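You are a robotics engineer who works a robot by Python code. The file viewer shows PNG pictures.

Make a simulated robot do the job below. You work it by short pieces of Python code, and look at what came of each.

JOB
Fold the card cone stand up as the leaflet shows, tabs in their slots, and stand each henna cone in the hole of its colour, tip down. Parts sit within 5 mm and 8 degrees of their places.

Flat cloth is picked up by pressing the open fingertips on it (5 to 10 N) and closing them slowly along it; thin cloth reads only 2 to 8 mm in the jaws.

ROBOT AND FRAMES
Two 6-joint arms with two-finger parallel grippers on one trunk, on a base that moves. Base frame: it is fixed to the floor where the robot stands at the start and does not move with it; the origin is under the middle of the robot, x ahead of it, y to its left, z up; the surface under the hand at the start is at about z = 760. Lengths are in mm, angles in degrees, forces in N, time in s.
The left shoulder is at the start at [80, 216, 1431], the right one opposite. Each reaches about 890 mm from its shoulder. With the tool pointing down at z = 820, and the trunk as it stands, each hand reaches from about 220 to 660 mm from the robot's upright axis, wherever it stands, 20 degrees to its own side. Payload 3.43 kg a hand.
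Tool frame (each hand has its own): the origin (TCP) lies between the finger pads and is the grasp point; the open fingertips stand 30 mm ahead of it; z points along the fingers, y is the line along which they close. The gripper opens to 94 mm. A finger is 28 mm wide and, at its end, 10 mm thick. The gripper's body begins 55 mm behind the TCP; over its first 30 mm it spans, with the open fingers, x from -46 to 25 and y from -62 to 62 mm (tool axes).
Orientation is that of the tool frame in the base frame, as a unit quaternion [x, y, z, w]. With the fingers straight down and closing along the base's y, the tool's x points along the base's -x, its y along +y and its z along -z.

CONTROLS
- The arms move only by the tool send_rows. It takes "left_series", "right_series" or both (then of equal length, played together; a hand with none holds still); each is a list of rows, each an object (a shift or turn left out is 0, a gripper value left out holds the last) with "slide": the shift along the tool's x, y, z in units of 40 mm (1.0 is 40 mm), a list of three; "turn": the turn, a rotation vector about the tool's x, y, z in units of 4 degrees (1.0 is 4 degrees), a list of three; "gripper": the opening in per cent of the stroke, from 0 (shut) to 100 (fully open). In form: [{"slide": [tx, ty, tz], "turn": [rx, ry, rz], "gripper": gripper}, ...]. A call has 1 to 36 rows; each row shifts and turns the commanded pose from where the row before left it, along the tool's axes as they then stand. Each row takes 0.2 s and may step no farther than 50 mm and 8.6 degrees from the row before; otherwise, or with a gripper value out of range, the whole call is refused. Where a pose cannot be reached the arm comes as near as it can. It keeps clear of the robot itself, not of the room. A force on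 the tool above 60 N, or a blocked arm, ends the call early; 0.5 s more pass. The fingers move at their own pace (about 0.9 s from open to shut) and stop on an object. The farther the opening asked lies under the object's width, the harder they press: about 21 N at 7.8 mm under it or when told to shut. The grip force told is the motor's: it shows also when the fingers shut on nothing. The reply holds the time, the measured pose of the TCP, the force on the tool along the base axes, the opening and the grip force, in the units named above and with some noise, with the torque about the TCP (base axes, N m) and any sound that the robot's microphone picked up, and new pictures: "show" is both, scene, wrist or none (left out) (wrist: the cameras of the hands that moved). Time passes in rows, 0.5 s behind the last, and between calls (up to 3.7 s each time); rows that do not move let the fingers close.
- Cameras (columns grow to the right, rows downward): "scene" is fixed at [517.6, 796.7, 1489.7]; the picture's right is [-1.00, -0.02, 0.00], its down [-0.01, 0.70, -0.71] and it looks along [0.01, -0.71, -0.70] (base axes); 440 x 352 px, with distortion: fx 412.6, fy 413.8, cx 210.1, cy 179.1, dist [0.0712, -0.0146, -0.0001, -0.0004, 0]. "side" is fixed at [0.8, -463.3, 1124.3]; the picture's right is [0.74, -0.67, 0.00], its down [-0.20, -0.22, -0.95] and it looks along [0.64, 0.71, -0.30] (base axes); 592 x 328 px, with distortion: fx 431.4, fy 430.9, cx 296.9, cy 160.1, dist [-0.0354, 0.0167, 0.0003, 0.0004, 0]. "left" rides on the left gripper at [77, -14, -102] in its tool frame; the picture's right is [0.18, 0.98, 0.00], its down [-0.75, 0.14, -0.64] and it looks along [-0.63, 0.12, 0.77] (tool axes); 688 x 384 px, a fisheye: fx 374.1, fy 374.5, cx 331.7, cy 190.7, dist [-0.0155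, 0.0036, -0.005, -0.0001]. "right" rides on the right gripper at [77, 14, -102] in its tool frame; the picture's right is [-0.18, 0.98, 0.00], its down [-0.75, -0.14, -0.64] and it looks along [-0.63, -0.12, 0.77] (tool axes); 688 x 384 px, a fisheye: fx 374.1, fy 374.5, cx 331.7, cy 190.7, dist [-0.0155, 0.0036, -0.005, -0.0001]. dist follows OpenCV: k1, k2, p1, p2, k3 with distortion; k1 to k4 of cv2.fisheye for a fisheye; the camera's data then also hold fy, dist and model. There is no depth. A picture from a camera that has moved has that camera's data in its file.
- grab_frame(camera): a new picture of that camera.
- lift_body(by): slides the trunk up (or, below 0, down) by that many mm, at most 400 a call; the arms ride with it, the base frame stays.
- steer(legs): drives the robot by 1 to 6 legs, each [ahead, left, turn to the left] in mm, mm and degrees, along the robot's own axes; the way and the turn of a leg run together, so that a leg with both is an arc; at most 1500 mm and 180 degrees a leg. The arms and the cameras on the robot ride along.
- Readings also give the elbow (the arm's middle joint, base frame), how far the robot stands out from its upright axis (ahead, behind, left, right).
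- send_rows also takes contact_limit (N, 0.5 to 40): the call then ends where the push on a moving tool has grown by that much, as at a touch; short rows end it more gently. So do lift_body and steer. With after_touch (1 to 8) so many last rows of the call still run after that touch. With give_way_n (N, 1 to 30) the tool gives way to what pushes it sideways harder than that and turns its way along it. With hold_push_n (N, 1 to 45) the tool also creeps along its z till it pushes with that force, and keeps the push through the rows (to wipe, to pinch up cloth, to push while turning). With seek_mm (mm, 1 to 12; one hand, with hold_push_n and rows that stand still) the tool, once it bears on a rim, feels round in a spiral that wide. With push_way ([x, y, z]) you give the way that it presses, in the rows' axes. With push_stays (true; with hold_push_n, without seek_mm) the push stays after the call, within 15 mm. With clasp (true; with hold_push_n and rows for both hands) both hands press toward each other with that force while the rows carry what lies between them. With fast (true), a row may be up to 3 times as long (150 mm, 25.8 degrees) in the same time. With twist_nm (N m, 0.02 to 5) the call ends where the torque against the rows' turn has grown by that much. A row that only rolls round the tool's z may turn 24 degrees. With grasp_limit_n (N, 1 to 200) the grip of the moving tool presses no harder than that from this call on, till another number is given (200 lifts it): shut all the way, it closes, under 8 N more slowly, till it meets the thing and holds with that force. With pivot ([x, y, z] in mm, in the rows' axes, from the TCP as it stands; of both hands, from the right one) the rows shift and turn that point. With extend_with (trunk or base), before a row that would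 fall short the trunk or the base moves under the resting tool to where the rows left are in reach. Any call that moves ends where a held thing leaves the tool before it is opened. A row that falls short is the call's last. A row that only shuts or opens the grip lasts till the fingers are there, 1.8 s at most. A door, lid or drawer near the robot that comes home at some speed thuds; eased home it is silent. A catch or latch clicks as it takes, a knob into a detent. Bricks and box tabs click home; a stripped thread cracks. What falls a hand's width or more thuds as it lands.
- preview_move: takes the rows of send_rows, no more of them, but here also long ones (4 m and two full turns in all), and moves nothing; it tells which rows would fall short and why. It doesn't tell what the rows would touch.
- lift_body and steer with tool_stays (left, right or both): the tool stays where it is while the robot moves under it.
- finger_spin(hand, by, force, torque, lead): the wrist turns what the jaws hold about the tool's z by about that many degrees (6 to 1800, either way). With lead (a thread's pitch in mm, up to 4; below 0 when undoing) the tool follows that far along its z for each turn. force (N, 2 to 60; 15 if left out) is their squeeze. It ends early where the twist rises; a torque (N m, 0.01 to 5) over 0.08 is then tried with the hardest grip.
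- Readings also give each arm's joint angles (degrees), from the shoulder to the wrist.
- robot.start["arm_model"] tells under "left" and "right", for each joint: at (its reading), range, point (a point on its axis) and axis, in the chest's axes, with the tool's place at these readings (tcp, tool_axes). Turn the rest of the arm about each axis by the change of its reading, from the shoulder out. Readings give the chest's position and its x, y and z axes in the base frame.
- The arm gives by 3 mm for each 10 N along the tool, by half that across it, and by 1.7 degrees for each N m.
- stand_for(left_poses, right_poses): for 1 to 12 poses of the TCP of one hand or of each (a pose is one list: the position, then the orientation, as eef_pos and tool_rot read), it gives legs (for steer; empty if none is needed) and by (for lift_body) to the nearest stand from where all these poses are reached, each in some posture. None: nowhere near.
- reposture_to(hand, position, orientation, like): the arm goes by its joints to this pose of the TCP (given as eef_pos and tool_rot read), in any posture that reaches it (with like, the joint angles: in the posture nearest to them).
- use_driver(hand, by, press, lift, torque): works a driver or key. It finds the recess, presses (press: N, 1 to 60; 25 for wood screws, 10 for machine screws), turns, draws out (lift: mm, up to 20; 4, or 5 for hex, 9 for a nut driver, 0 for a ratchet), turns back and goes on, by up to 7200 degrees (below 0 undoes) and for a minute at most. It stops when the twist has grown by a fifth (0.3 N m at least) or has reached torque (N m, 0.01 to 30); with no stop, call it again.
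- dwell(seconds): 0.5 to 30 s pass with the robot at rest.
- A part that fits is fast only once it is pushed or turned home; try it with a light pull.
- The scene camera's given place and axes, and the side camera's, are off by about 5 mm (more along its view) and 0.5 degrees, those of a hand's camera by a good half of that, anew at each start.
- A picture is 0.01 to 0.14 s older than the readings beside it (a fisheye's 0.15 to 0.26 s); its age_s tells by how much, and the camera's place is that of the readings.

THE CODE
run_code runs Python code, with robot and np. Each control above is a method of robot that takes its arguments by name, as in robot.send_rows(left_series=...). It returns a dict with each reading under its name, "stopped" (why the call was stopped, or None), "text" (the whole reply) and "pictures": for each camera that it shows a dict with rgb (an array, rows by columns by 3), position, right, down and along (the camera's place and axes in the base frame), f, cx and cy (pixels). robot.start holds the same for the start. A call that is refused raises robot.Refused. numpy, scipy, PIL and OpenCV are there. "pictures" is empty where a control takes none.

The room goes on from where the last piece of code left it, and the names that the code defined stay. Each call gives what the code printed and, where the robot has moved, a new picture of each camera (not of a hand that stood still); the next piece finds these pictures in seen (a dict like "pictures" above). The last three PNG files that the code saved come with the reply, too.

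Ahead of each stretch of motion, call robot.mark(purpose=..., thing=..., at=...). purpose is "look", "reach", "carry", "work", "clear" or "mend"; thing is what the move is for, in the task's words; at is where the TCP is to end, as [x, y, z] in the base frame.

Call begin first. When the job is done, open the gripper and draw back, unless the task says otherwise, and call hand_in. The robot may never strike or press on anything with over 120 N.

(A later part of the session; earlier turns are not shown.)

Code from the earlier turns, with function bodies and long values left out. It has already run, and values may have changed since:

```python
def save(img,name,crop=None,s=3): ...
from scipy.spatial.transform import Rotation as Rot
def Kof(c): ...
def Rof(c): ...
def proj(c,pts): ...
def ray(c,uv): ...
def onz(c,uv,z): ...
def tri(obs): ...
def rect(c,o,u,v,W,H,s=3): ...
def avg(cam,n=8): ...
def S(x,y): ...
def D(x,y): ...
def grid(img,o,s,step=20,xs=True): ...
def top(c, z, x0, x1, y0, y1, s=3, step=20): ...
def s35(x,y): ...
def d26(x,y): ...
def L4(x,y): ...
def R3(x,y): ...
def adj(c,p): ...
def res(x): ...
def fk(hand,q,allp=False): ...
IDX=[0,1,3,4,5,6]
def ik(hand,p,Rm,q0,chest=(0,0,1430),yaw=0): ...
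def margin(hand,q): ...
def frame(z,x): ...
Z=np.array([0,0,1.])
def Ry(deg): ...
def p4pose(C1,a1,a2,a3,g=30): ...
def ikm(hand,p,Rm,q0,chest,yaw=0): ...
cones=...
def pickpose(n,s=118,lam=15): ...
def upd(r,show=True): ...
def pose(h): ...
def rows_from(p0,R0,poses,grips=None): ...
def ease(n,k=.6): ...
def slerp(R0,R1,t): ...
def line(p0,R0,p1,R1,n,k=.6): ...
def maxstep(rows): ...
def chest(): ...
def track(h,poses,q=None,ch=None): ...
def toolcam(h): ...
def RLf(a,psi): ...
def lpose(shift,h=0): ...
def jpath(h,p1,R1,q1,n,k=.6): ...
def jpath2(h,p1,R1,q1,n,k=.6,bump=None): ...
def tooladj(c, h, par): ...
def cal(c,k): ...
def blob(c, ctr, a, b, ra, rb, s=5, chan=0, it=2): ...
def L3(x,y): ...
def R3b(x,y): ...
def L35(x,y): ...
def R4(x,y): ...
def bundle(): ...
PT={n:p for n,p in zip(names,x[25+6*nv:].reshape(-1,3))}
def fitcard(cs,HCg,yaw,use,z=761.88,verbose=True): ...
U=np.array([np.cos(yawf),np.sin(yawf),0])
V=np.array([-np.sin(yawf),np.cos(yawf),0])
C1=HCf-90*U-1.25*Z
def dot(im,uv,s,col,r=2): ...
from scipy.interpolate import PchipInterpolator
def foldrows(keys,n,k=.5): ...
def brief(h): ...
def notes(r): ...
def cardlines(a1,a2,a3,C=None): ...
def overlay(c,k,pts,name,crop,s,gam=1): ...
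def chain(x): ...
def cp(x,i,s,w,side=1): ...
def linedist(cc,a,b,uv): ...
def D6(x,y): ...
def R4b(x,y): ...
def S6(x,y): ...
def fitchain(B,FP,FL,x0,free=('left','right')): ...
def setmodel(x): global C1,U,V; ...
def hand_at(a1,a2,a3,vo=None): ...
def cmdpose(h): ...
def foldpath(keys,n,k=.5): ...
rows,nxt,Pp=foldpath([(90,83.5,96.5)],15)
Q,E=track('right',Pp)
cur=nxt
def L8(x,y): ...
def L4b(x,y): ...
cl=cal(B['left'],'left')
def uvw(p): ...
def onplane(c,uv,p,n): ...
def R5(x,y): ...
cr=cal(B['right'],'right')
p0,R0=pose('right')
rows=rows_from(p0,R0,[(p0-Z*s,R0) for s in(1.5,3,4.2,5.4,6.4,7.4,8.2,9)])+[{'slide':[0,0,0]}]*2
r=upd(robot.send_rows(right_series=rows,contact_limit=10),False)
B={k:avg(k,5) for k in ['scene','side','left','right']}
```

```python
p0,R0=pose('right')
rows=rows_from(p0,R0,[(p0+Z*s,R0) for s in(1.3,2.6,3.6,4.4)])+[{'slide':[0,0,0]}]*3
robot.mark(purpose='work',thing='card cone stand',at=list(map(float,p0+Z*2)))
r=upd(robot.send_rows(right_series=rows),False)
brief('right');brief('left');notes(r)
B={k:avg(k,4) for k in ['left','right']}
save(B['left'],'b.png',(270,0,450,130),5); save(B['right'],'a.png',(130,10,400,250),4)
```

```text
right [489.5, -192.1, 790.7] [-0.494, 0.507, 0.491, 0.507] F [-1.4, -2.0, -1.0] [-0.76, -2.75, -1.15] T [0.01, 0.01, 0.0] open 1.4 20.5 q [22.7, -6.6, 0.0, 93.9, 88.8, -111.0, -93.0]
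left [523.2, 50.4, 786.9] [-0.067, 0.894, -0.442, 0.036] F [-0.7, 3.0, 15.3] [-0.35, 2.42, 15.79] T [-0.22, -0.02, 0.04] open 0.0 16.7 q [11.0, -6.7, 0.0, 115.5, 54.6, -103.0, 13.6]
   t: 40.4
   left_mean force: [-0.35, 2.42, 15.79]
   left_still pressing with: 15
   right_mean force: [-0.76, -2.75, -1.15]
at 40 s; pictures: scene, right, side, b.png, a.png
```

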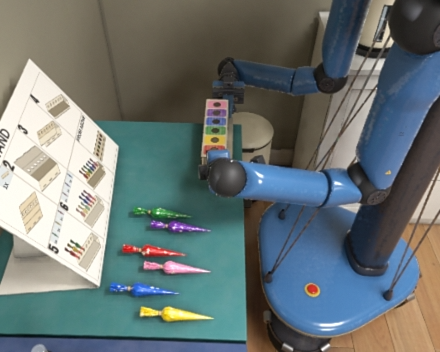

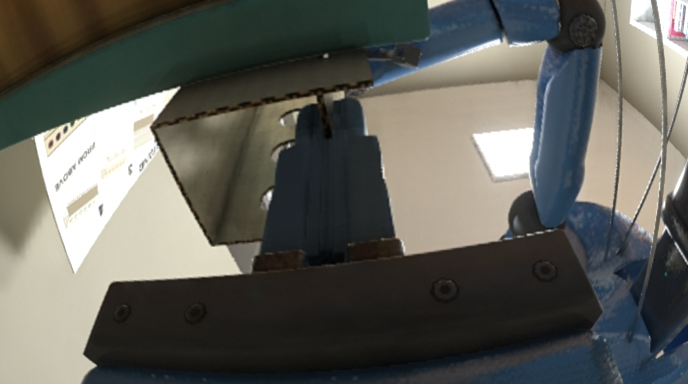

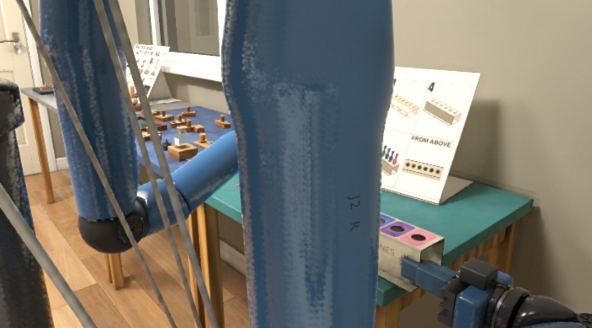

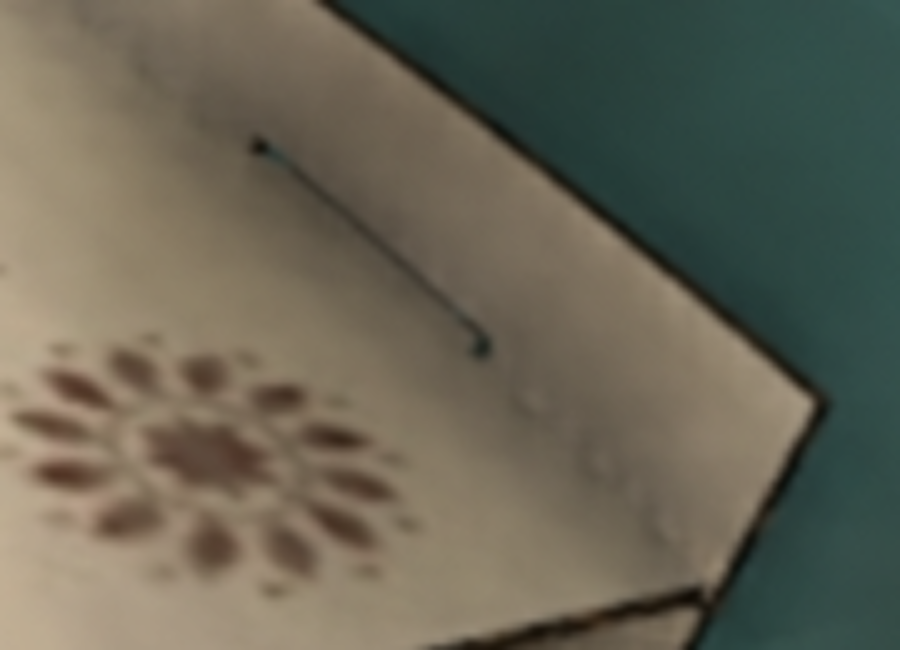

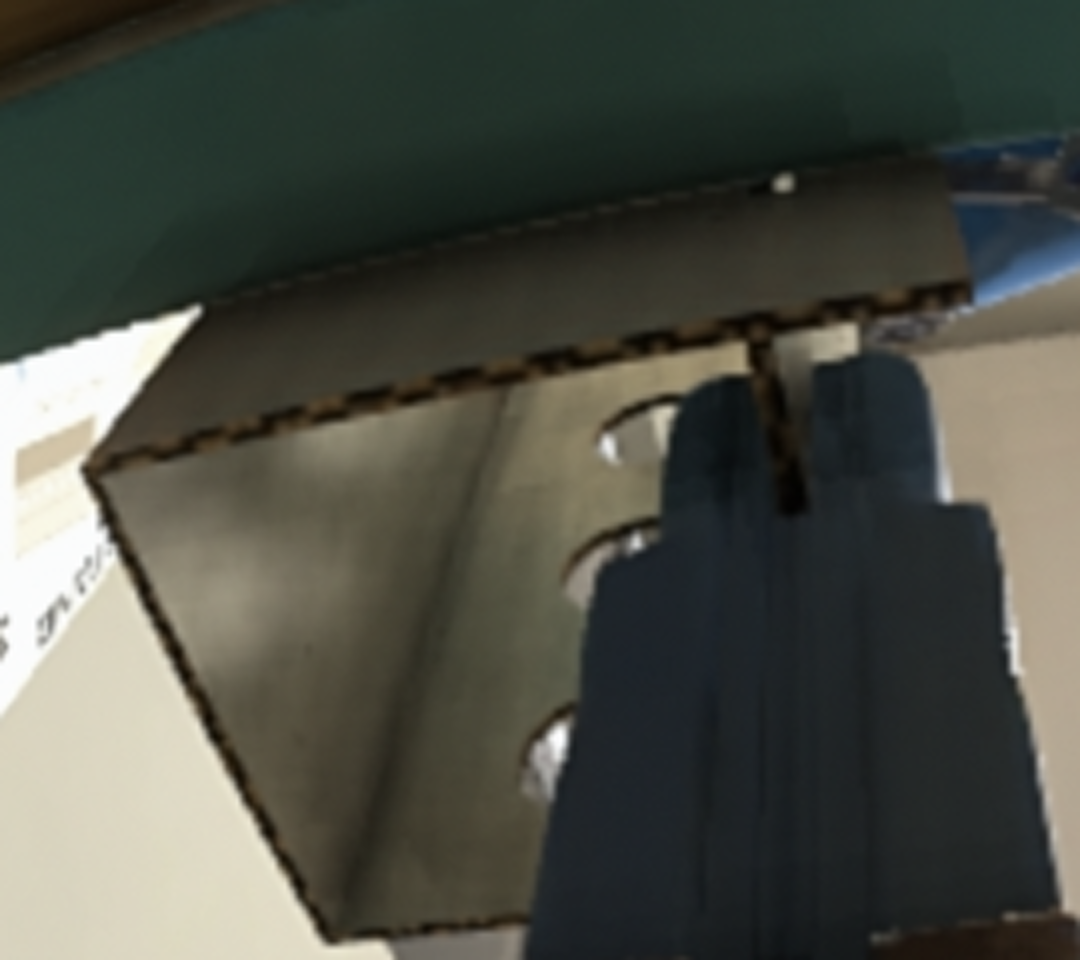

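```python
p0,R0=pose('right')
p1=p0-1.5*Z; p2=p1-V*70
Pp=[(p1,R0),(p1,R0),(p1,R0)]+line(p1,R0,p2,R0,6,.8)
robot.mark(purpose='clear',thing='card cone stand',at=list(map(float,p2)))
r=upd(robot.send_rows(right_series=rows_from(p0,R0,Pp,[None,16,16,16,16,16,30,45,60])),False)
brief('right');brief('left');notes(r)
B={k:avg(k,4) for k in ['left','right']}
save(B['left'],'b.png',(150,0,470,260),3); save(B['right'],'a.png',(130,10,460,280),3)
```

```text
right [485.9, -219.4, 788.9] [-0.493, 0.507, 0.491, 0.508] F [0.6, 0.4, 0.1] [-0.76, -2.75, -1.15] T [0.02, 0.02, 0.03] open 15.7 0.0 q [27.2, -4.9, 0.0, 92.0, 88.5, -115.4, -93.4]
left [523.3, 50.4, 786.9] [-0.066, 0.894, -0.443, 0.036] F [0.3, 1.0, 15.7] [-0.35, 2.42, 15.79] T [-0.25, -0.04, -0.01] open 0.0 16.1 q [11.0, -6.6, 0.0, 115.5, 54.7, -102.9, 13.6]
   t: 42.3
   left_still pressing with: 15
   right hand out of reach, approached as far as the arm can: row 6 (row 6: joint 5 at its end (1 is at the shoulder); short by 7.0 mm and 0.0 degrees)
at 42 s; pictures: scene, right, side, b.png, a.png
```

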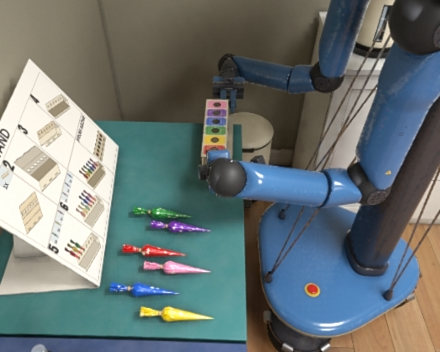

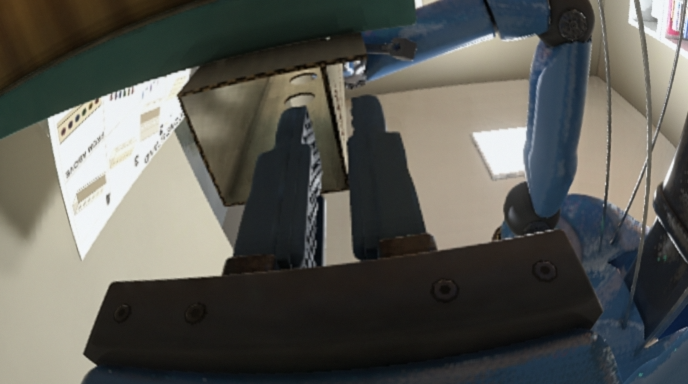

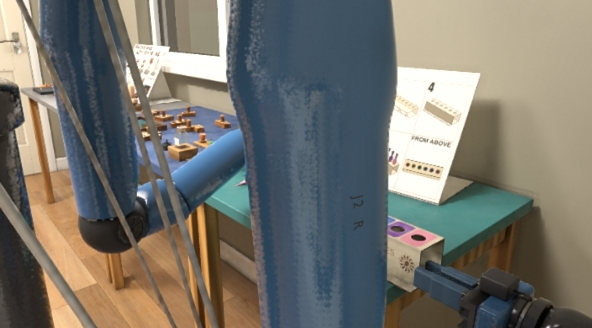

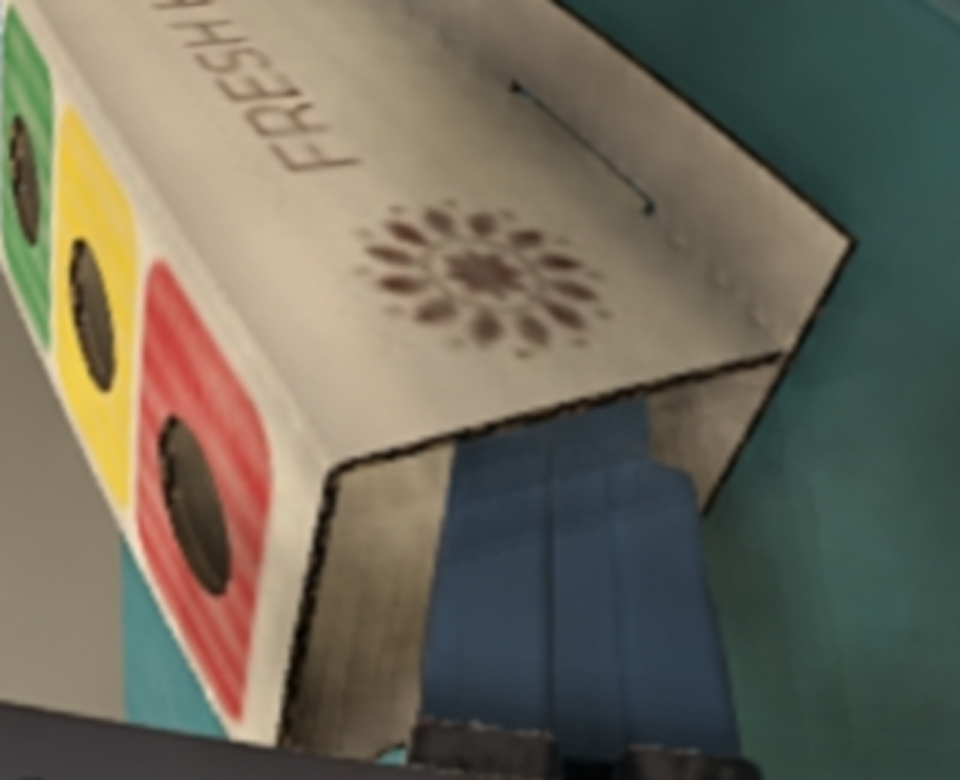

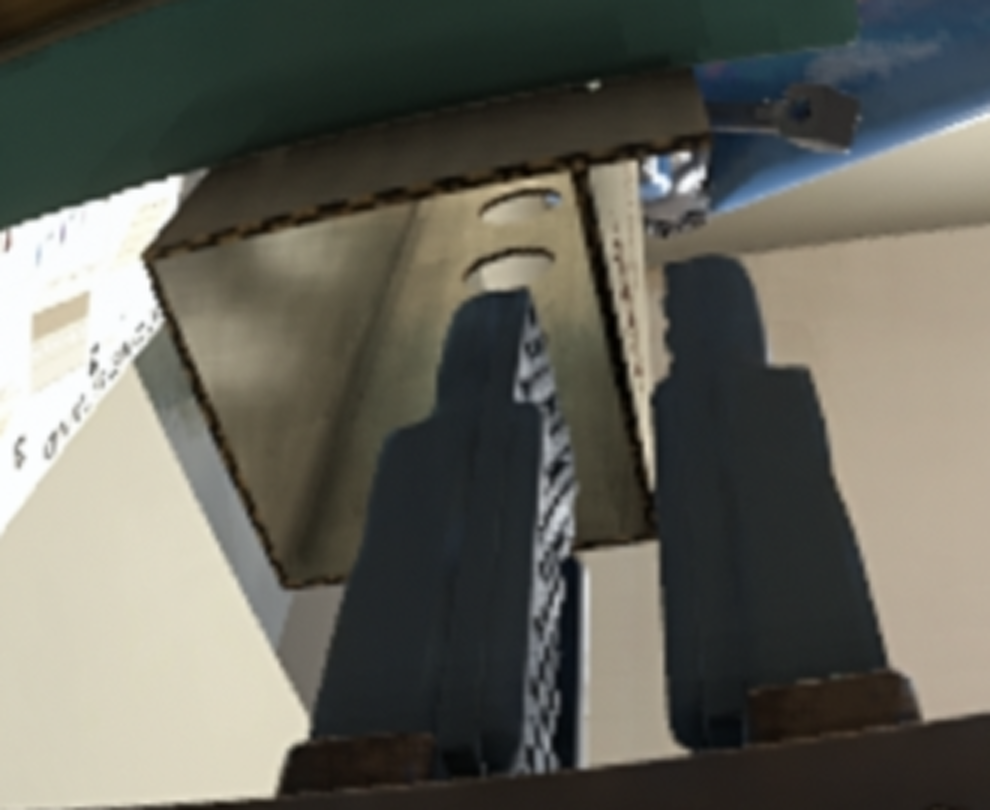

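```python
def R3c(x,y): return ((x+.5)/3-.5+130,(y+.5)/3-.5+10)
def L3c(x,y): return ((x+.5)/3-.5+150,(y+.5)/3-.5)
cr=cal(B['right'],'right');cl=cal(B['left'],'left')
print([uvw(onplane(cr,uv,C1-120.3*V,V)).round(1) for uv in(R3c(711,140),R3c(578,168),R3c(150,260),R3c(287,585),R3c(660,535))])
print([uvw(onplane(cl,uv,C1+121.1*V,V)).round(1) for uv in(L3c(853,240),L3c(783,354),L3c(334,472),L3c(286,740))])
for uv in (L3c(196,505),L3c(93,315)): print(uvw(onz(cl,[uv],821.9)[0]))
```

```text
[array([ -75.4, -120.3,   -0.9]), array([ -59.2, -120.3,   -0.1]), array([  -1.6, -120.3,   -0.7]), array([  -0.5, -120.3,   57.4]), array([ -59.9, -120.3,   58.2])]
[array([-75.1, 121.1,  -0.3]), array([-58.4, 121.1,   1.3]), array([-57.5, 121.1,  59.9]), array([-12.3, 121.1,  59. ])]
[-29.51  97.37  61.02]
[-28.9   59.07  61.02]
at 42 s; pictures: none, as the robot has not moved
```

```python
order=['red','yellow','green','blue','purple','pink']
def coneaxis(n):
    t,b=PT[cones[n][0]],PT[cones[n][1]]; a=(b-t)/np.linalg.norm(b-t); return t,a
def pickpose(n,lam,s=119,tipin=11):
    t,a=coneaxis(n); h=np.r_[a[:2],0]/np.linalg.norm(a[:2])
    z=-Z*np.cos(np.radians(lam))-h*np.sin(np.radians(lam)); return t+s*a-z*(30-tipin),frame(z,-h)
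def placepose(n,lam,hole,phi,lift=0):
    t,a=coneaxis(n); p,Rm=pickpose(n,lam); tl=Rm.T@(t-p); al=Rm.T@a
    g=np.arcsin(-al[2]); hd=np.array([np.cos(np.radians(phi)),np.sin(np.radians(phi)),0])
    Rn=frame(hd*np.cos(g)-Z*np.sin(g),-Z); return np.array([hole[0],hole[1],761.9+lift])-Rn@tl,Rn
ch,yw=chest()
pl,Rl=pose('left'); print(track('left',[(pl+V*s,Rl) for s in(0,35,70)])[0])
holes=[C1-30*U+V*(70+95-38*i) for i in range(6)]
for dz in(0,60):
  for lam in(0,6,12):
    print('dz',dz,'lam',lam,[ik('left',*pickpose(n,lam),[10,30,0,60,0,-100,0],ch+[0,0,dz],yw)[0][5].round().item() for n in order],[ik('left',pickpose(n,lam)[0]+[0,0,50],pickpose(n,lam)[1],[10,30,0,60,0,-100,0],ch+[0,0,dz],yw)[0][5].round().item() for n in order])
for dz in(0,60):
  for phi in(0,-20):
    for i,n in enumerate(order):
      for lift in(0,75):
        q,e=ik('left',*placepose(n,6,holes[i],phi,lift),[-20,-20,0,130,0,-50,0],ch+[0,0,dz],yw); print(dz,phi,n,lift,q[IDX].round(),round(e),(fk('left',q,True)[2][3]+ch+[0,0,dz]).round())
```

```text
[[  10.59   -6.58    0.    115.5    54.63 -102.64   13.88]
 [  16.78   -5.11    0.    114.03   55.74 -107.45   10.42]
 [  22.56   -3.11    0.    111.96   56.5  -111.95    7.12]]
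dz 0 lam 0 [-113.0, -113.0, -116.0, -109.0, -119.0, -117.0] [-121.0, -120.0, -123.0, -116.0, -127.0, -124.0]
dz 0 lam 6 [-116.0, -115.0, -119.0, -111.0, -123.0, -120.0] [-123.0, -123.0, -126.0, -118.0, -130.0, -128.0]
dz 0 lam 12 [-118.0, -117.0, -122.0, -112.0, -126.0, -123.0] [-126.0, -125.0, -129.0, -120.0, -133.0, -130.0]
dz 60 lam 0 [-103.0, -103.0, -106.0, -99.0, -109.0, -107.0] [-112.0, -111.0, -114.0, -107.0, -117.0, -115.0]
dz 60 lam 6 [-106.0, -106.0, -109.0, -101.0, -113.0, -110.0] [-115.0, -114.0, -117.0, -109.0, -121.0, -119.0]
dz 60 lam 12 [-108.0, -107.0, -112.0, -101.0, -116.0, -113.0] [-117.0, -116.0, -120.0, -110.0, -124.0, -121.0]
0 0 red 0 [-27. -38. 141. -46. -38.  46.] 0 [ 25. 243. 897.]
0 0 red 75 [-27. -33. 153. -35. -51.  31.] 0 [ 46. 232. 884.]
0 0 yellow 0 [-41. -34. 139. -56. -50.  55.] 0 [ 67. 266. 885.]
0 0 yellow 75 [-41. -29. 151. -47. -60.  39.] 0 [ 88. 248. 872.]
0 0 green 0 [-50. -28. 137. -61. -59.  58.] 0 [107. 263. 871.]
0 0 green 75 [-50. -23. 148. -54. -68.  43.] 0 [126. 239. 860.]
0 0 blue 0 [-57. -23. 134. -63. -67.  59.] 0 [138. 245. 859.]
0 0 blue 75 [-57. -17. 144. -58. -75.  44.] 0 [157. 216. 850.]
0 0 purple 0 [-63. -17. 129. -66. -71.  61.] 0 [162. 220. 850.]
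0 0 purple 75 [-63. -12. 140. -62. -78.  46.] 0 [178. 190. 845.]
0 0 pink 0 [-67. -12. 125. -67. -75.  61.] 0 [181. 189. 845.]
0 0 pink 75 [-67.  -6. 135. -64. -82.  46.] 0 [195. 157. 843.]
0 -20 red 0 [  8. -37. 141.  46. -39. -46.] 0 [  6. 130. 897.]
0 -20 red 75 [  8. -33. 153.  35. -51. -31.] 0 [ 30. 133. 884.]
0 -20 yellow 0 [-10. -38. 141.  21. -29. -21.] 0 [  7. 187. 897.]
0 -20 yellow 75 [-10. -33. 153.  14. -45. -13.] 0 [ 30. 183. 884.]
0 -20 green 0 [-26. -35. 140. -11. -29.  11.] 0 [ 34. 233. 890.]
0 -20 green 75 [-26. -31. 152.  -8. -46.   7.] 0 [ 57. 222. 877.]
0 -20 blue 0 [-38. -32. 139. -31. -36.  31.] 0 [ 72. 254. 879.]
0 -20 blue 75 [-38. -26. 150. -23. -51.  20.] 0 [ 95. 235. 866.]
0 -20 purple 0 [-48. -27. 136. -43. -43.  41.] 0 [108. 253. 868.]
0 -20 purple 75 [-48. -22. 147. -34. -56.  28.] 0 [129. 230. 857.]
0 -20 pink 0 [-55. -22. 133. -47. -50.  45.] 0 [140. 236. 857.]
0 -20 pink 75 [-55. -16. 143. -39. -62.  31.] 0 [159. 208. 849.]
60 0 red 0 [-27. -38. 130. -58. -31.  61.] 0 [ 24. 243. 958.]
60 0 red 75 [-27. -37. 143. -43. -40.  43.] 0 [ 27. 241. 956.]
60 0 yellow 0 [-41. -34. 129. -65. -44.  68.] 0 [ 65. 268. 947.]
60 0 yellow 75 [-41. -33. 142. -54. -52.  52.] 0 [ 70. 264. 943.]
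60 0 green 0 [-51. -30. 127. -67. -54.  71.] 0 [102. 268. 934.]
60 0 green 75 [-50. -28. 139. -59. -61.  55.] 0 [109. 260. 929.]
60 0 blue 0 [-57. -24. 124. -68. -62.  71.] 0 [133. 253. 922.]
60 0 blue 75 [-57. -22. 136. -62. -68.  56.] 0 [141. 241. 918.]
60 0 purple 0 [-63. -19. 120. -70. -67.  72.] 0 [158. 230. 913.]
60 0 purple 75 [-63. -17. 132. -65. -72.  58.] 0 [165. 216. 909.]
60 0 pink 0 [-67. -14. 116. -70. -71.  71.] 0 [176. 200. 906.]
60 0 pink 75 [-67. -11. 127. -66. -77.  58.] 0 [183. 184. 904.]
60 -20 red 0 [  8. -38. 130.  59. -32. -61.] 0 [  5. 129. 958.]
60 -20 red 75 [  8. -37. 143.  44. -41. -43.] 0 [  9. 130. 956.]
60 -20 yellow 0 [-10. -38. 130.  32. -19. -33.] 0 [  6. 187. 958.]
60 -20 yellow 75 [-10. -37. 143.  19. -32. -19.] 0 [  9. 187. 956.]
60 -20 green 0 [-26. -36. 130. -17. -19.  18.] 0 [ 31. 234. 952.]
60 -20 green 75 [-26. -35. 143. -10. -32.  10.] 0 [ 36. 232. 949.]
60 -20 blue 0 [-38. -32. 128. -42. -27.  43.] 0 [ 68. 257. 942.]
60 -20 blue 75 [-38. -31. 141. -29. -39.  28.] 0 [ 75. 251. 937.]
60 -20 purple 0 [-48. -28. 126. -53. -35.  55.] 0 [103. 259. 930.]
60 -20 purple 75 [-48. -26. 138. -40. -45.  38.] 0 [111. 250. 926.]
60 -20 pink 0 [-55. -23. 123. -56. -43.  57.] 0 [134. 244. 919.]
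60 -20 pink 75 [-55. -21. 135. -45. -52.  42.] 0 [142. 232. 915.]
at 42 s; pictures: none, as the robot has not moved
```

```python
pl,Rl=pose('left')
rows=[{'slide':[0,0,0]}]*2+rows_from(pl,Rl,[(pl+V*70*t,Rl) for t in ease(12,.7)])
robot.mark(purpose='carry',thing='card cone stand',at=list(map(float,pl+70*V)))
r=upd(robot.send_rows(left_series=rows,hold_push_n=6,push_way=list(map(float,Rl.T@-Z))),False)
brief('left');notes(r)
pl,Rl=pose('left'); a=pl+3*Z; b=a-Rl[:,2]*50-U*4
Pp=[(a,Rl)]+line(a,Rl,b,Rl,5,.6); print(track('left',Pp)[0][:,5])
print(robot.preview_move(left_series=rows_from(pl,Rl,Pp))['text'])
```

```text
left [524.0, 119.6, 787.4] [-0.067, 0.895, -0.439, 0.034] F [0.1, -2.7, 5.9] [-0.35, 2.42, 15.79] T [-0.14, -0.02, -0.01] open 0.0 16.5 q [22.7, -3.2, 0.0, 112.4, 56.3, -112.5, 7.5]
   t: 45.6
[-112.78 -113.99 -115.91 -118.04 -119.89 -121.02]
left hand would fall short: row 4, 5, 6 (row 4: joint 5 at its end (1 is at the shoulder); short by 15.0 mm and 0.0 degrees; the last pose is in reach with the trunk moved by 100.0 mm; with extend_with the robot looks for a place from which the rows are in reach)
at 46 s; pictures: scene, right, left, side
```

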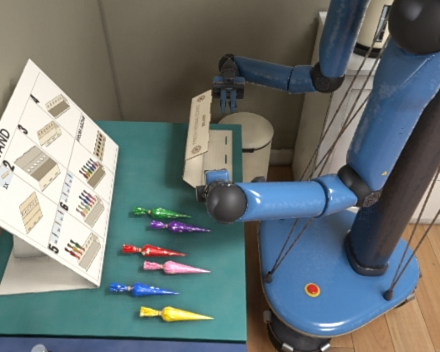

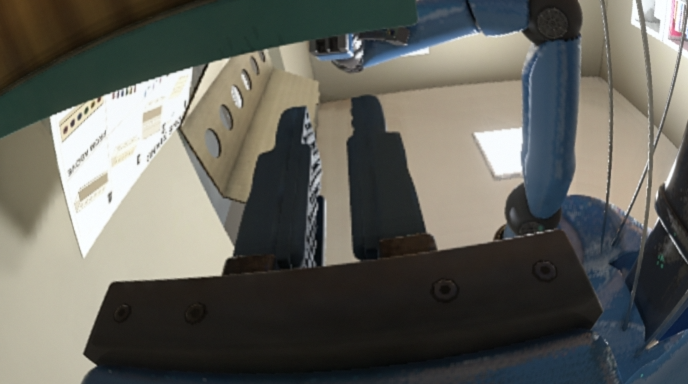

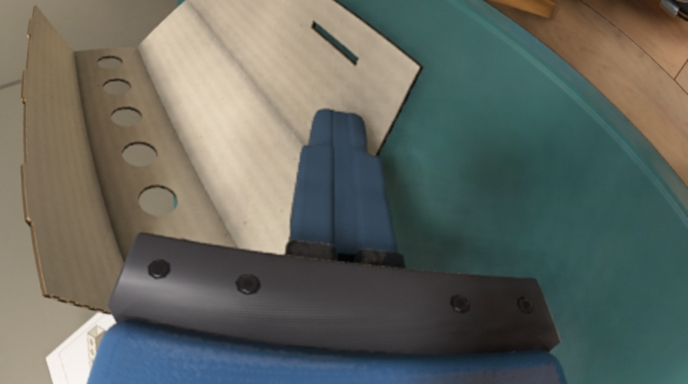

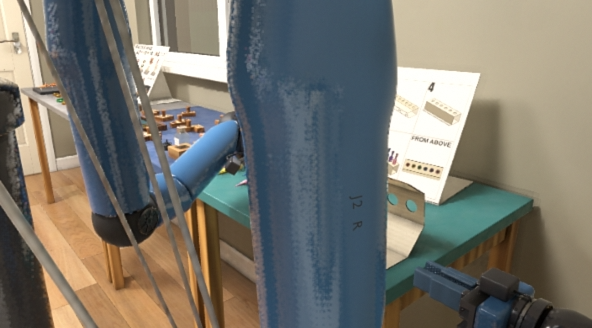

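```python
B={k:avg(k,5) for k in ['scene','side','left','right']}
save(B['left'],'a.png',(0,0,480,330),3); save(B['right'],'b.png',(130,10,400,250),5); save(B['scene'],'c.png',(160,70,280,210),8)
```

```text
at 46 s; pictures: a.png, b.png, c.png
```

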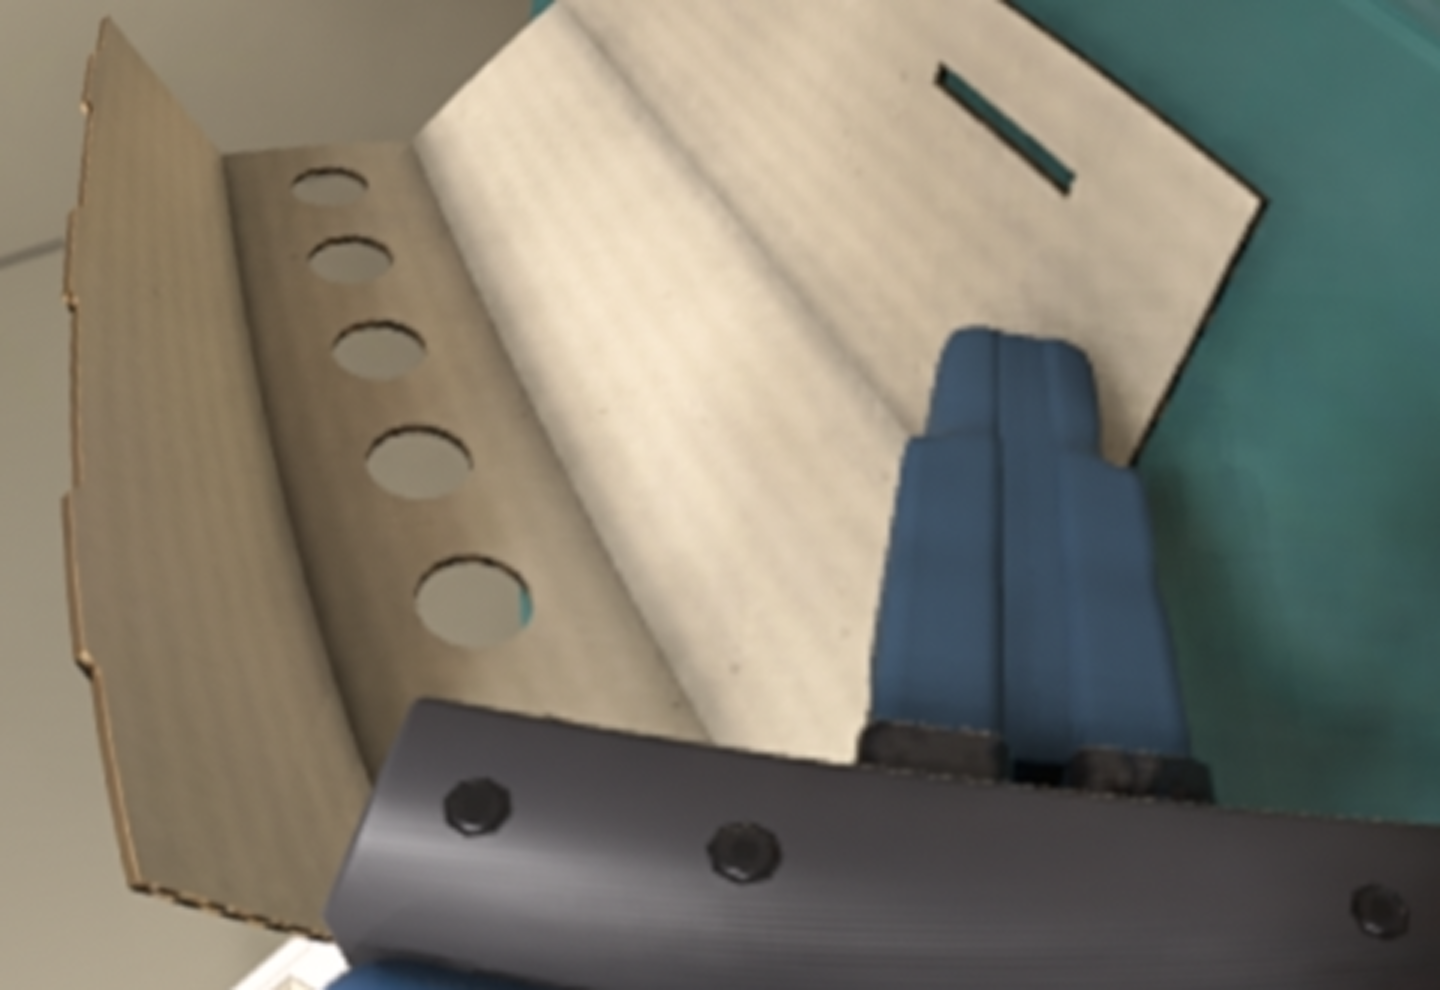

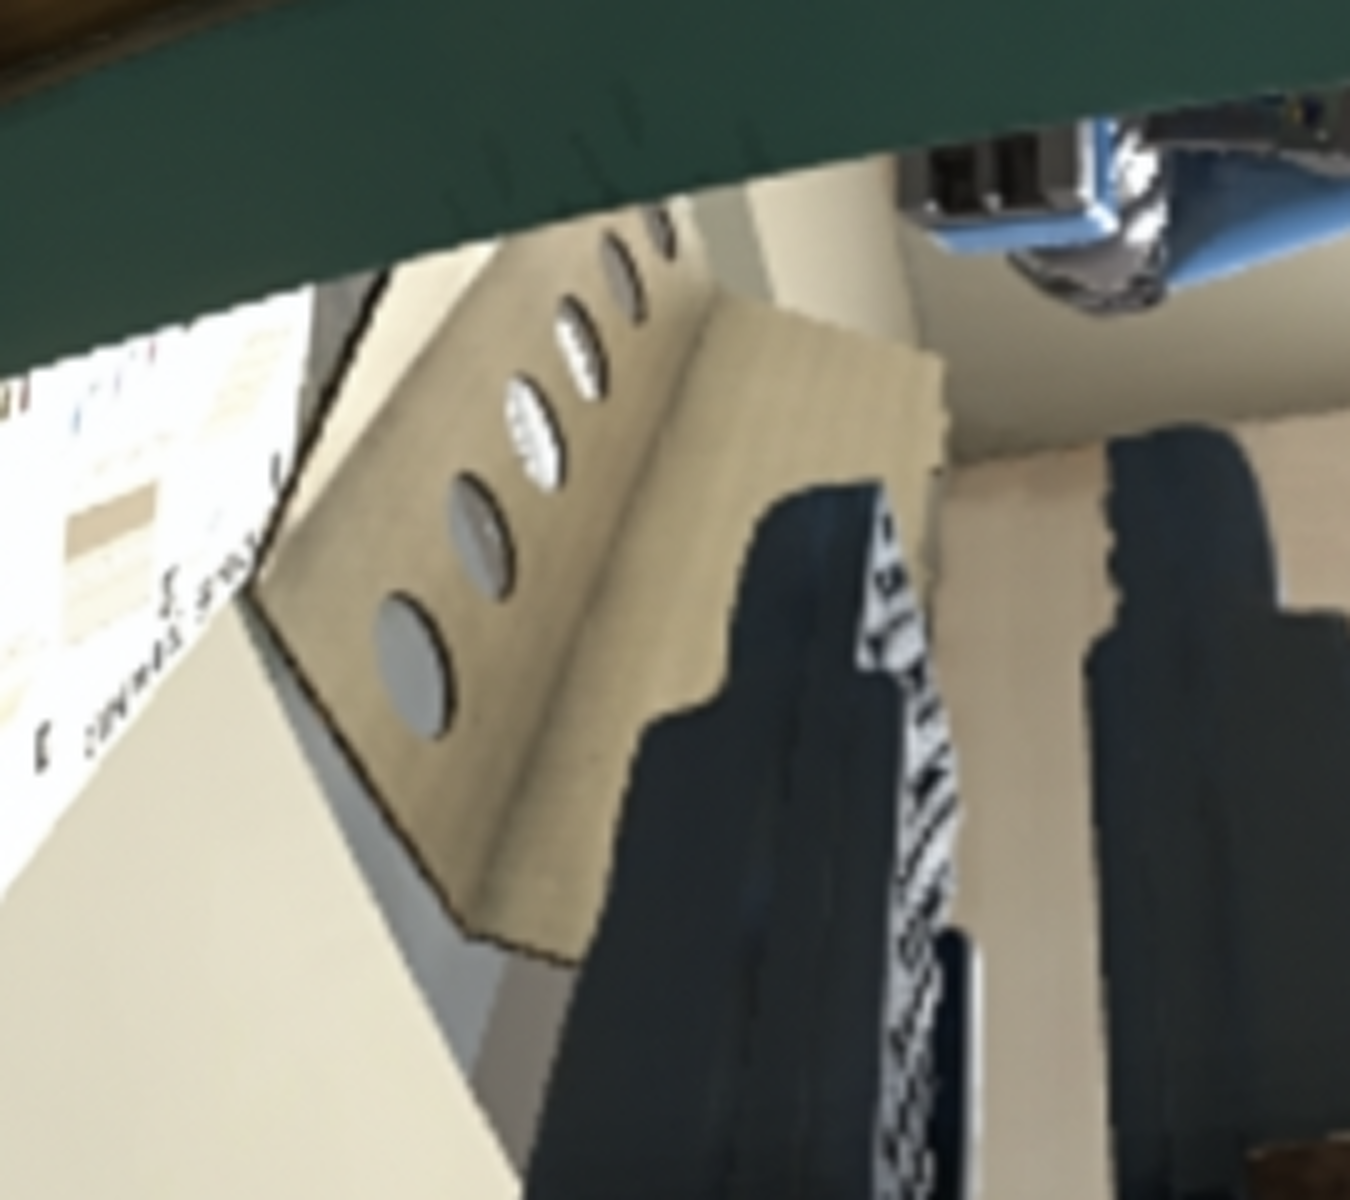

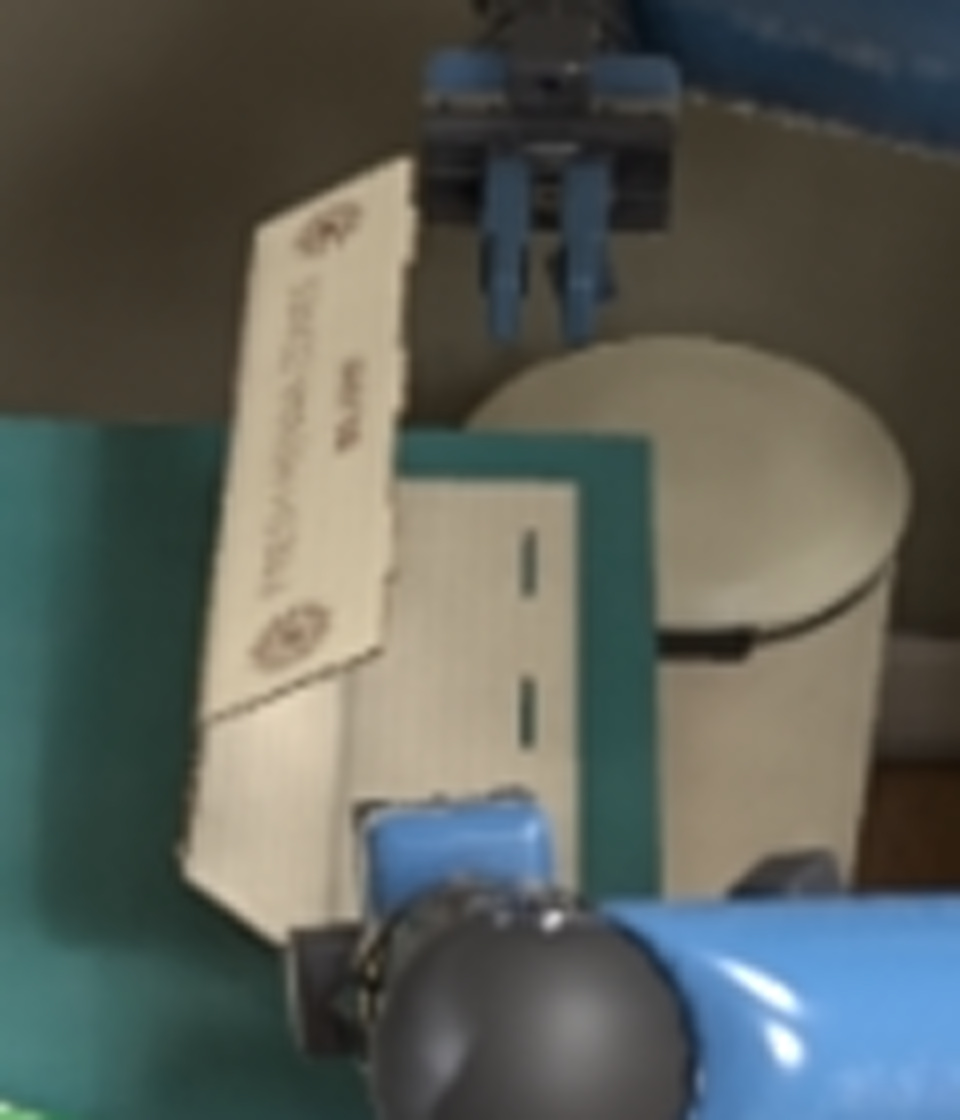

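```python
def S8(x,y): return ((x+.5)/8-.5+160,(y+.5)/8-.5+70)
FP=[('left',(2,30,w),uv) for w,uv in zip((57,19,-19,-57,-95),(L3(474,601),L3(419,462),L3(379,349),L3(350,259),L3(330,186)))]
FP+=[('left',(1,59.5,-120.3),L3(414,143)),('left',(2,59.5,-120.3),L3(224,155)),('left',(3,58.7,-120.3),L3(107,17)),('left',(3,58.7,120.3),L3(137,884)),('left',(0,-75,120.3),L3(1262,202)),('left',(0,-59,76.5),L3(1005,129))]
FP+=[('right',(2,30,w),uv) for w,uv in zip((-95,-57,-19,19),(R5(415,666),R5(482,537),R5(536,432),R5(582,347)))]
FP+=[('right',(2,0,-120.3,0),R5(248,593)),('right',(3,0,-120.3,0),R5(470,936)),('right',(3,58.7,120.3),R5(941,356))]
FP+=[('scene',(3,58.7,120.3,-1),S8(382,650)),('scene',(3,0,120.3,-1),S8(203,722)),('scene',(3,0,-120.3,-1),S8(255,230)),('scene',(3,58.7,-120.3,-1),S8(412,156)),('scene',(0,-75,-120.3),S8(578,485)),('scene',(0,-59,-76.5),S8(529,563)),('scene',(0,-59,0),S8(527,712)),('scene',(2,0,120.3,0),S8(183,868))]
FL=[('left',(0,-.5),L3(910,425)),('left',(0,-.5),L3(640,100)),('left',(1,59.5),L3(700,725))]
xf=fitchain(B,FP,FL,[551,-5,-1.5,45,45,50]); print(cp(xf,3,31,-126,0))
```

```text
[553.22  -6.14  -1.01  46.38  51.28  52.11  -0.62   0.41   1.14  -0.05  -0.07  -0.12   1.02  -0.24  -0.18   0.1    0.07  -0.02] 
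 [ 0.4  0.4  0.3  0.1  0.5  0.6  0.6  0.5 -0.2  0.5 -0.6 -2.  -1.1 -0.1 -0.1 -1.5 -0.4 -0.4  0.5  0.7 -0.9 -0.7  0.4  0.2 -0.2 -0.1 -0.   0.2 -0.
  0.1  0.2 -0.4 -2.  -0.1  0.6  0.3 -0.1 -0.5 -0.5  0.2  0.6 -0.4 -0.1 -0.5 -0.3 -0.5  0.2 -0.2  0.2  0.2  0.3  1.5 -1.7  0.2  1.6]
[ 557.62 -132.24  879.39]
at 46 s; pictures: none, as the robot has not moved
```

```python
setmodel(xf); cur=xf[3:6].copy(); G=31.; VO=-125.
pl,Rl=pose('left')
for nm,q in [('contact a',(14,10,30)),('contact b',(-14,10,30)),('upper tip a',(14,-10,30)),('upper tip b',(-14,-10,30)),('step a',(14,-14.5,0)),('step b',(-14,-14.5,0)),('back a',(14,-14.5,-45)),('back b',(-14,-14.5,-45)),('rail',(25,-48,-55))]:
    print(nm,uvw(pl+Rl@np.array(q)).round(1),end='; ')
robot.mark(purpose='mend',thing='card cone stand',at=list(map(float,pl)))
r=upd(robot.send_rows(left_series=[{'slide':[0,0,0]}]*3,hold_push_n=16,push_way=list(map(float,Rl.T@-Z)),push_stays=True),False)
p0,R0=pose('right'); p1,R1=hand_at(*cur,vo=-125-38)
Pp=line(p0,R0,p1,R1,19,.45); Q,E=track('right',Pp); print(Q[:,5].round(),Q[-1])
rows=rows_from(p0,R0,Pp,list(np.linspace(17,28,19))); print(maxstep(rows))
pv=robot.preview_move(right_series=rows); print(pv['text'])
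robot.mark(purpose='mend',thing='card cone stand',at=list(map(float,p1)))
r=upd(robot.send_rows(right_series=rows),False); brief('right');brief('left');notes(r);print(p1)
B={k:avg(k,4) for k in ['left','right']}
overlay(B['right'],'right',cardlines(*cur),'a.png',(180,0,460,280),4)
```

```text
contact a [-42.2 105.5   0.2]; contact b [-14.6 110.2   0.3]; upper tip a [-40.2  93.4  16. ]; upper tip b [-12.6  98.1  16.1]; step a [-43.8 114.1  38. ]; step b [-16.2 118.8  38. ]; back a [-49.8 149.2  65.5]; back b [-22.2 153.9  65.6]; rail [-58.6 134.9  98.1]; [-115. -114. -113. -113. -112. -111. -111. -110. -109. -109. -108. -107. -107. -106. -105. -105. -104. -104. -104.] [  14.95    2.73    0.     99.74   93.07 -103.61   43.09]
(np.float64(8.09543772425476), np.float64(7.759783828864404))
every row is in reach
right [558.9, -169.8, 881.8] [0.19, 0.68, 0.685, -0.18] F [0.1, 0.9, -0.6] [0.01, 0.03, -0.12] T [0.01, 0.0, 0.02] open 26.4 0.0 q [15.0, 2.9, 0.0, 99.8, 93.3, -103.7, 43.7]
left [523.5, 121.5, 785.8] [-0.065, 0.893, -0.443, 0.035] F [0.1, -2.5, 15.0] [-0.26, -3.02, 10.22] T [-0.33, -0.01, 0.01] open 0.0 16.4 q [23.0, -3.2, 0.0, 111.9, 56.6, -112.3, 6.8]
   t: 51.3
   left_still pressing with: 16
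[ 556.96 -169.23  879.39]
at 51 s; pictures: scene, right, side, a.png
```

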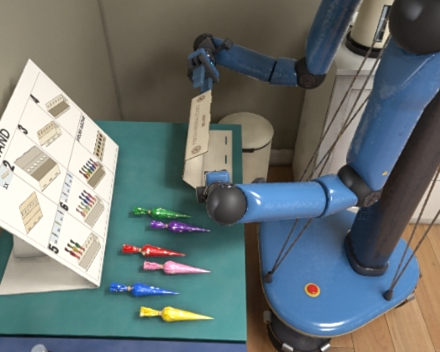

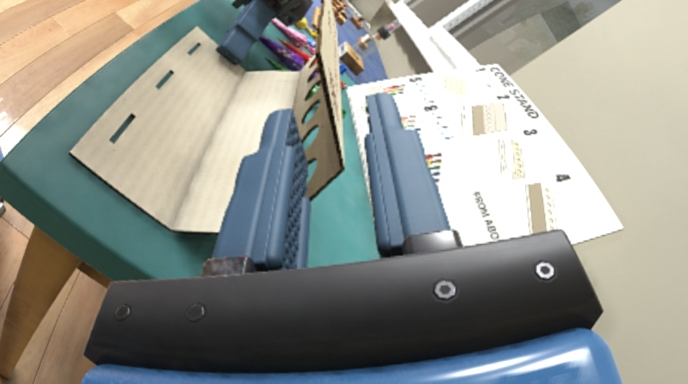

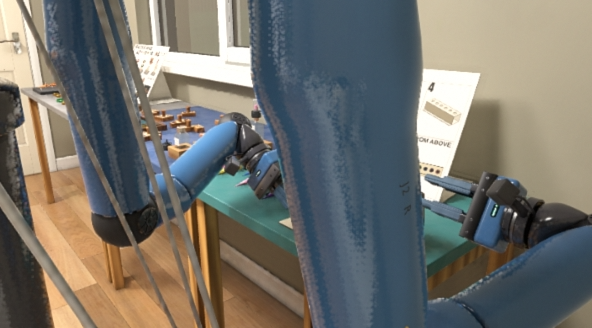

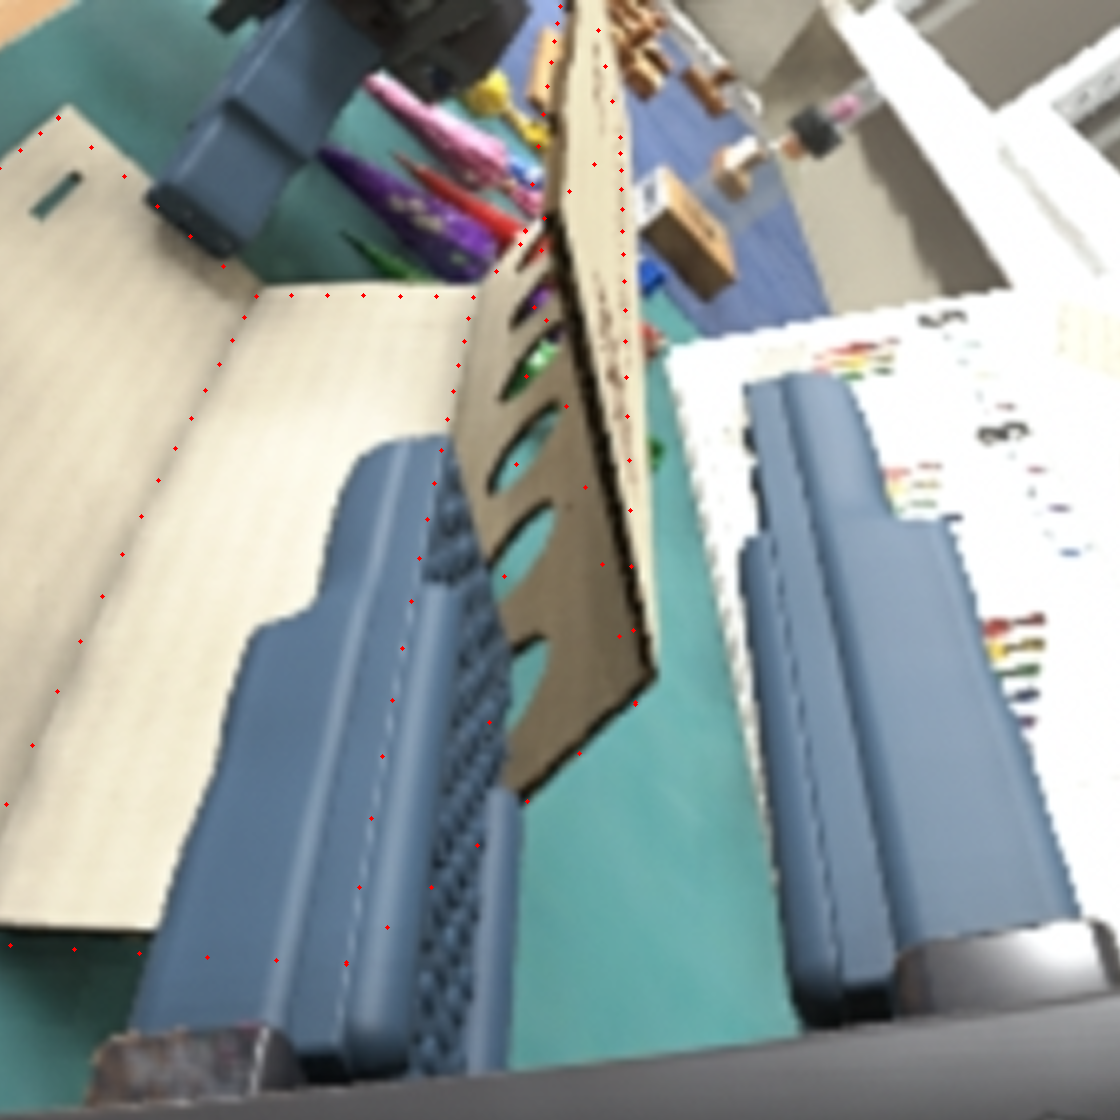

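```python
def R4c(x,y): return ((x+.5)/4-.5+180,(y+.5)/4-.5)
FP=[('right',(0,-75,120.3),R4c(68,103)),('right',(0,-.5,120.3),R4c(262,283)),('right',(1,59.5,120.3),R4c(478,283)),('right',(3,58.7,-120.3,0),R4c(556,213)),('right',(3,0,-120.3,0),R4c(652,678)),('right',(0,-59,76.5),R4c(56,195)),('right',(0,-75,-120.3),(70.5,153)),('right',(0,-.5,-120.3),(174,231)),('right',(0,-59,-76.5),(122.5,127)),('right',(0,-59,0),(164.5,80))]
B['scene']=avg('scene',4)
FP+=[('scene',(3,58.7,120.3,-1),S8(382,650)),('scene',(3,0,120.3,-1),S8(203,722)),('scene',(3,0,-120.3,-1),S8(255,230)),('scene',(3,58.7,-120.3,-1),S8(412,156)),('scene',(0,-75,-120.3),S8(578,485))]
xg=fitchain(B,FP,[],xf,free=('right',))
p0,R0=pose('right'); cr=cal(B['right'],'right')
setmodel(xg); cur=xg[3:6].copy()
for uv in(R4c(556,213),R4c(652,678)): print('tool',R0.T@(onplane(cr,uv,C1-120.3*V,V)-p0))
print(hand_at(*cur)[0], R0.T@(hand_at(*cur)[0]-p0), np.degrees(Rot.from_matrix(R0.T@hand_at(*cur)[1]).as_rotvec()))
```

```text
[553.33  -3.93  -0.71  46.71  51.03  51.26  -0.27  -0.64  -2.11  -0.    -0.01  -0.02] 
 [-0.3  1.   0.3 -0.3 -0.7 -0.5 -0.1 -0.5  0.1  1.   0.8 -0.1 -0.4  0.7 -4.5 -3.   0.9  2.9  0.6 -0.9  0.2  0.   0.1  1.3  0.3  0.4 -0.6 -0.2 -0.7
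  0.2]
tool [28.81 -0.03 45.46]
tool [-29.14  -0.69  45.52]
[ 558.26 -129.    879.97] [ 0.11 -2.33 40.78] [0.24 0.06 0.67]
at 51 s; pictures: none, as the robot has not moved
```

```python
p0,R0=pose('right'); p1=p0+R0@np.array([0,-.4,41]); R1=R0@Rot.from_rotvec(np.radians([.2,.05,.6])).as_matrix()
rows=rows_from(p0,R0,line(p0,R0,p1,R1,6,.8),[None,None,24,18,12,10])+[{'gripper':0}]*2
robot.mark(purpose='mend',thing='card cone stand',at=list(map(float,p1)))
r=upd(robot.send_rows(right_series=rows),False); brief('right');brief('left');notes(r)
G=29.5; VO=uvw(pose('right')[0])[1]; print(VO)
def sidepts(a):
    d=lambda t: np.array([np.cos(np.radians(t)),np.sin(np.radians(t))]); c2=60*d(a[0]);c3=c2+60*d(a[0]+a[1]);tp=c3+61.3*d(sum(a))
    return np.array([p+(q-p)*t for p,q in((np.zeros(2),c2),(c2,c3),(c3,tp)) for t in np.linspace(0,1,31)])
def clearance(a):
    s=sidepts(a); dx=np.maximum(np.maximum(-46-s[:,0],s[:,0]+16),0); dz=np.maximum(s[:,1]-42,0)
    return np.hypot(dx,dz).min()-1, s[31:,1].min()
def chk(keys):
    keys=np.array([cur]+list(keys),float); f=PchipInterpolator(np.linspace(0,1,len(keys)),keys); c=np.array([clearance(a) for a in f(np.linspace(0,1,80))]); print('finger',c[:,0].min().round(1),'height',c[:,1].min().round(1))
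K=[(28,127,29),(34,85,68),(40,66,128),(68,60,88),(105,62,76),(90,83.5,96.5)]
for k in K: print(k,clearance(k))
chk(K)
```

```text
right [560.6, -128.7, 879.9] [0.193, 0.681, 0.682, -0.185] F [0.9, -1.4, -0.1] [-0.33, -1.44, -0.08] T [-0.01, 0.03, 0.04] open 1.2 21.0 q [8.9, 1.9, 0.0, 100.9, 91.7, -98.2, 43.9]
left [523.2, 121.5, 786.3] [-0.066, 0.894, -0.442, 0.036] F [-0.1, -0.9, 14.9] [-0.06, -1.39, 14.96] T [-0.29, -0.03, 0.02] open 0.0 16.3 q [23.0, -3.2, 0.0, 111.9, 56.5, -112.3, 6.8]
   t: 53.8
   left_mean force: [-0.06, -1.39, 14.96]
   left_still pressing with: 16
   right_mean force: [-0.33, -1.44, -0.08]
-124.67336288341825
(28, 127, 29) (np.float64(7.393192919423139), np.float64(28.168293767153447))
(34, 85, 68) (np.float64(15.0), np.float64(33.551574208244816))
(40, 66, 128) (np.float64(9.481246060133651), np.float64(38.56725658119235))
(68, 60, 88) (np.float64(15.0), np.float64(55.63103127400724))
(105, 62, 76) (np.float64(3.6390656959407623), np.float64(16.833912905229063))
(90, 83.5, 96.5) (np.float64(12.61431134059525), np.float64(5.492192826074415))
finger 3.6 height 4.7
at 54 s; pictures: scene, right, side
```

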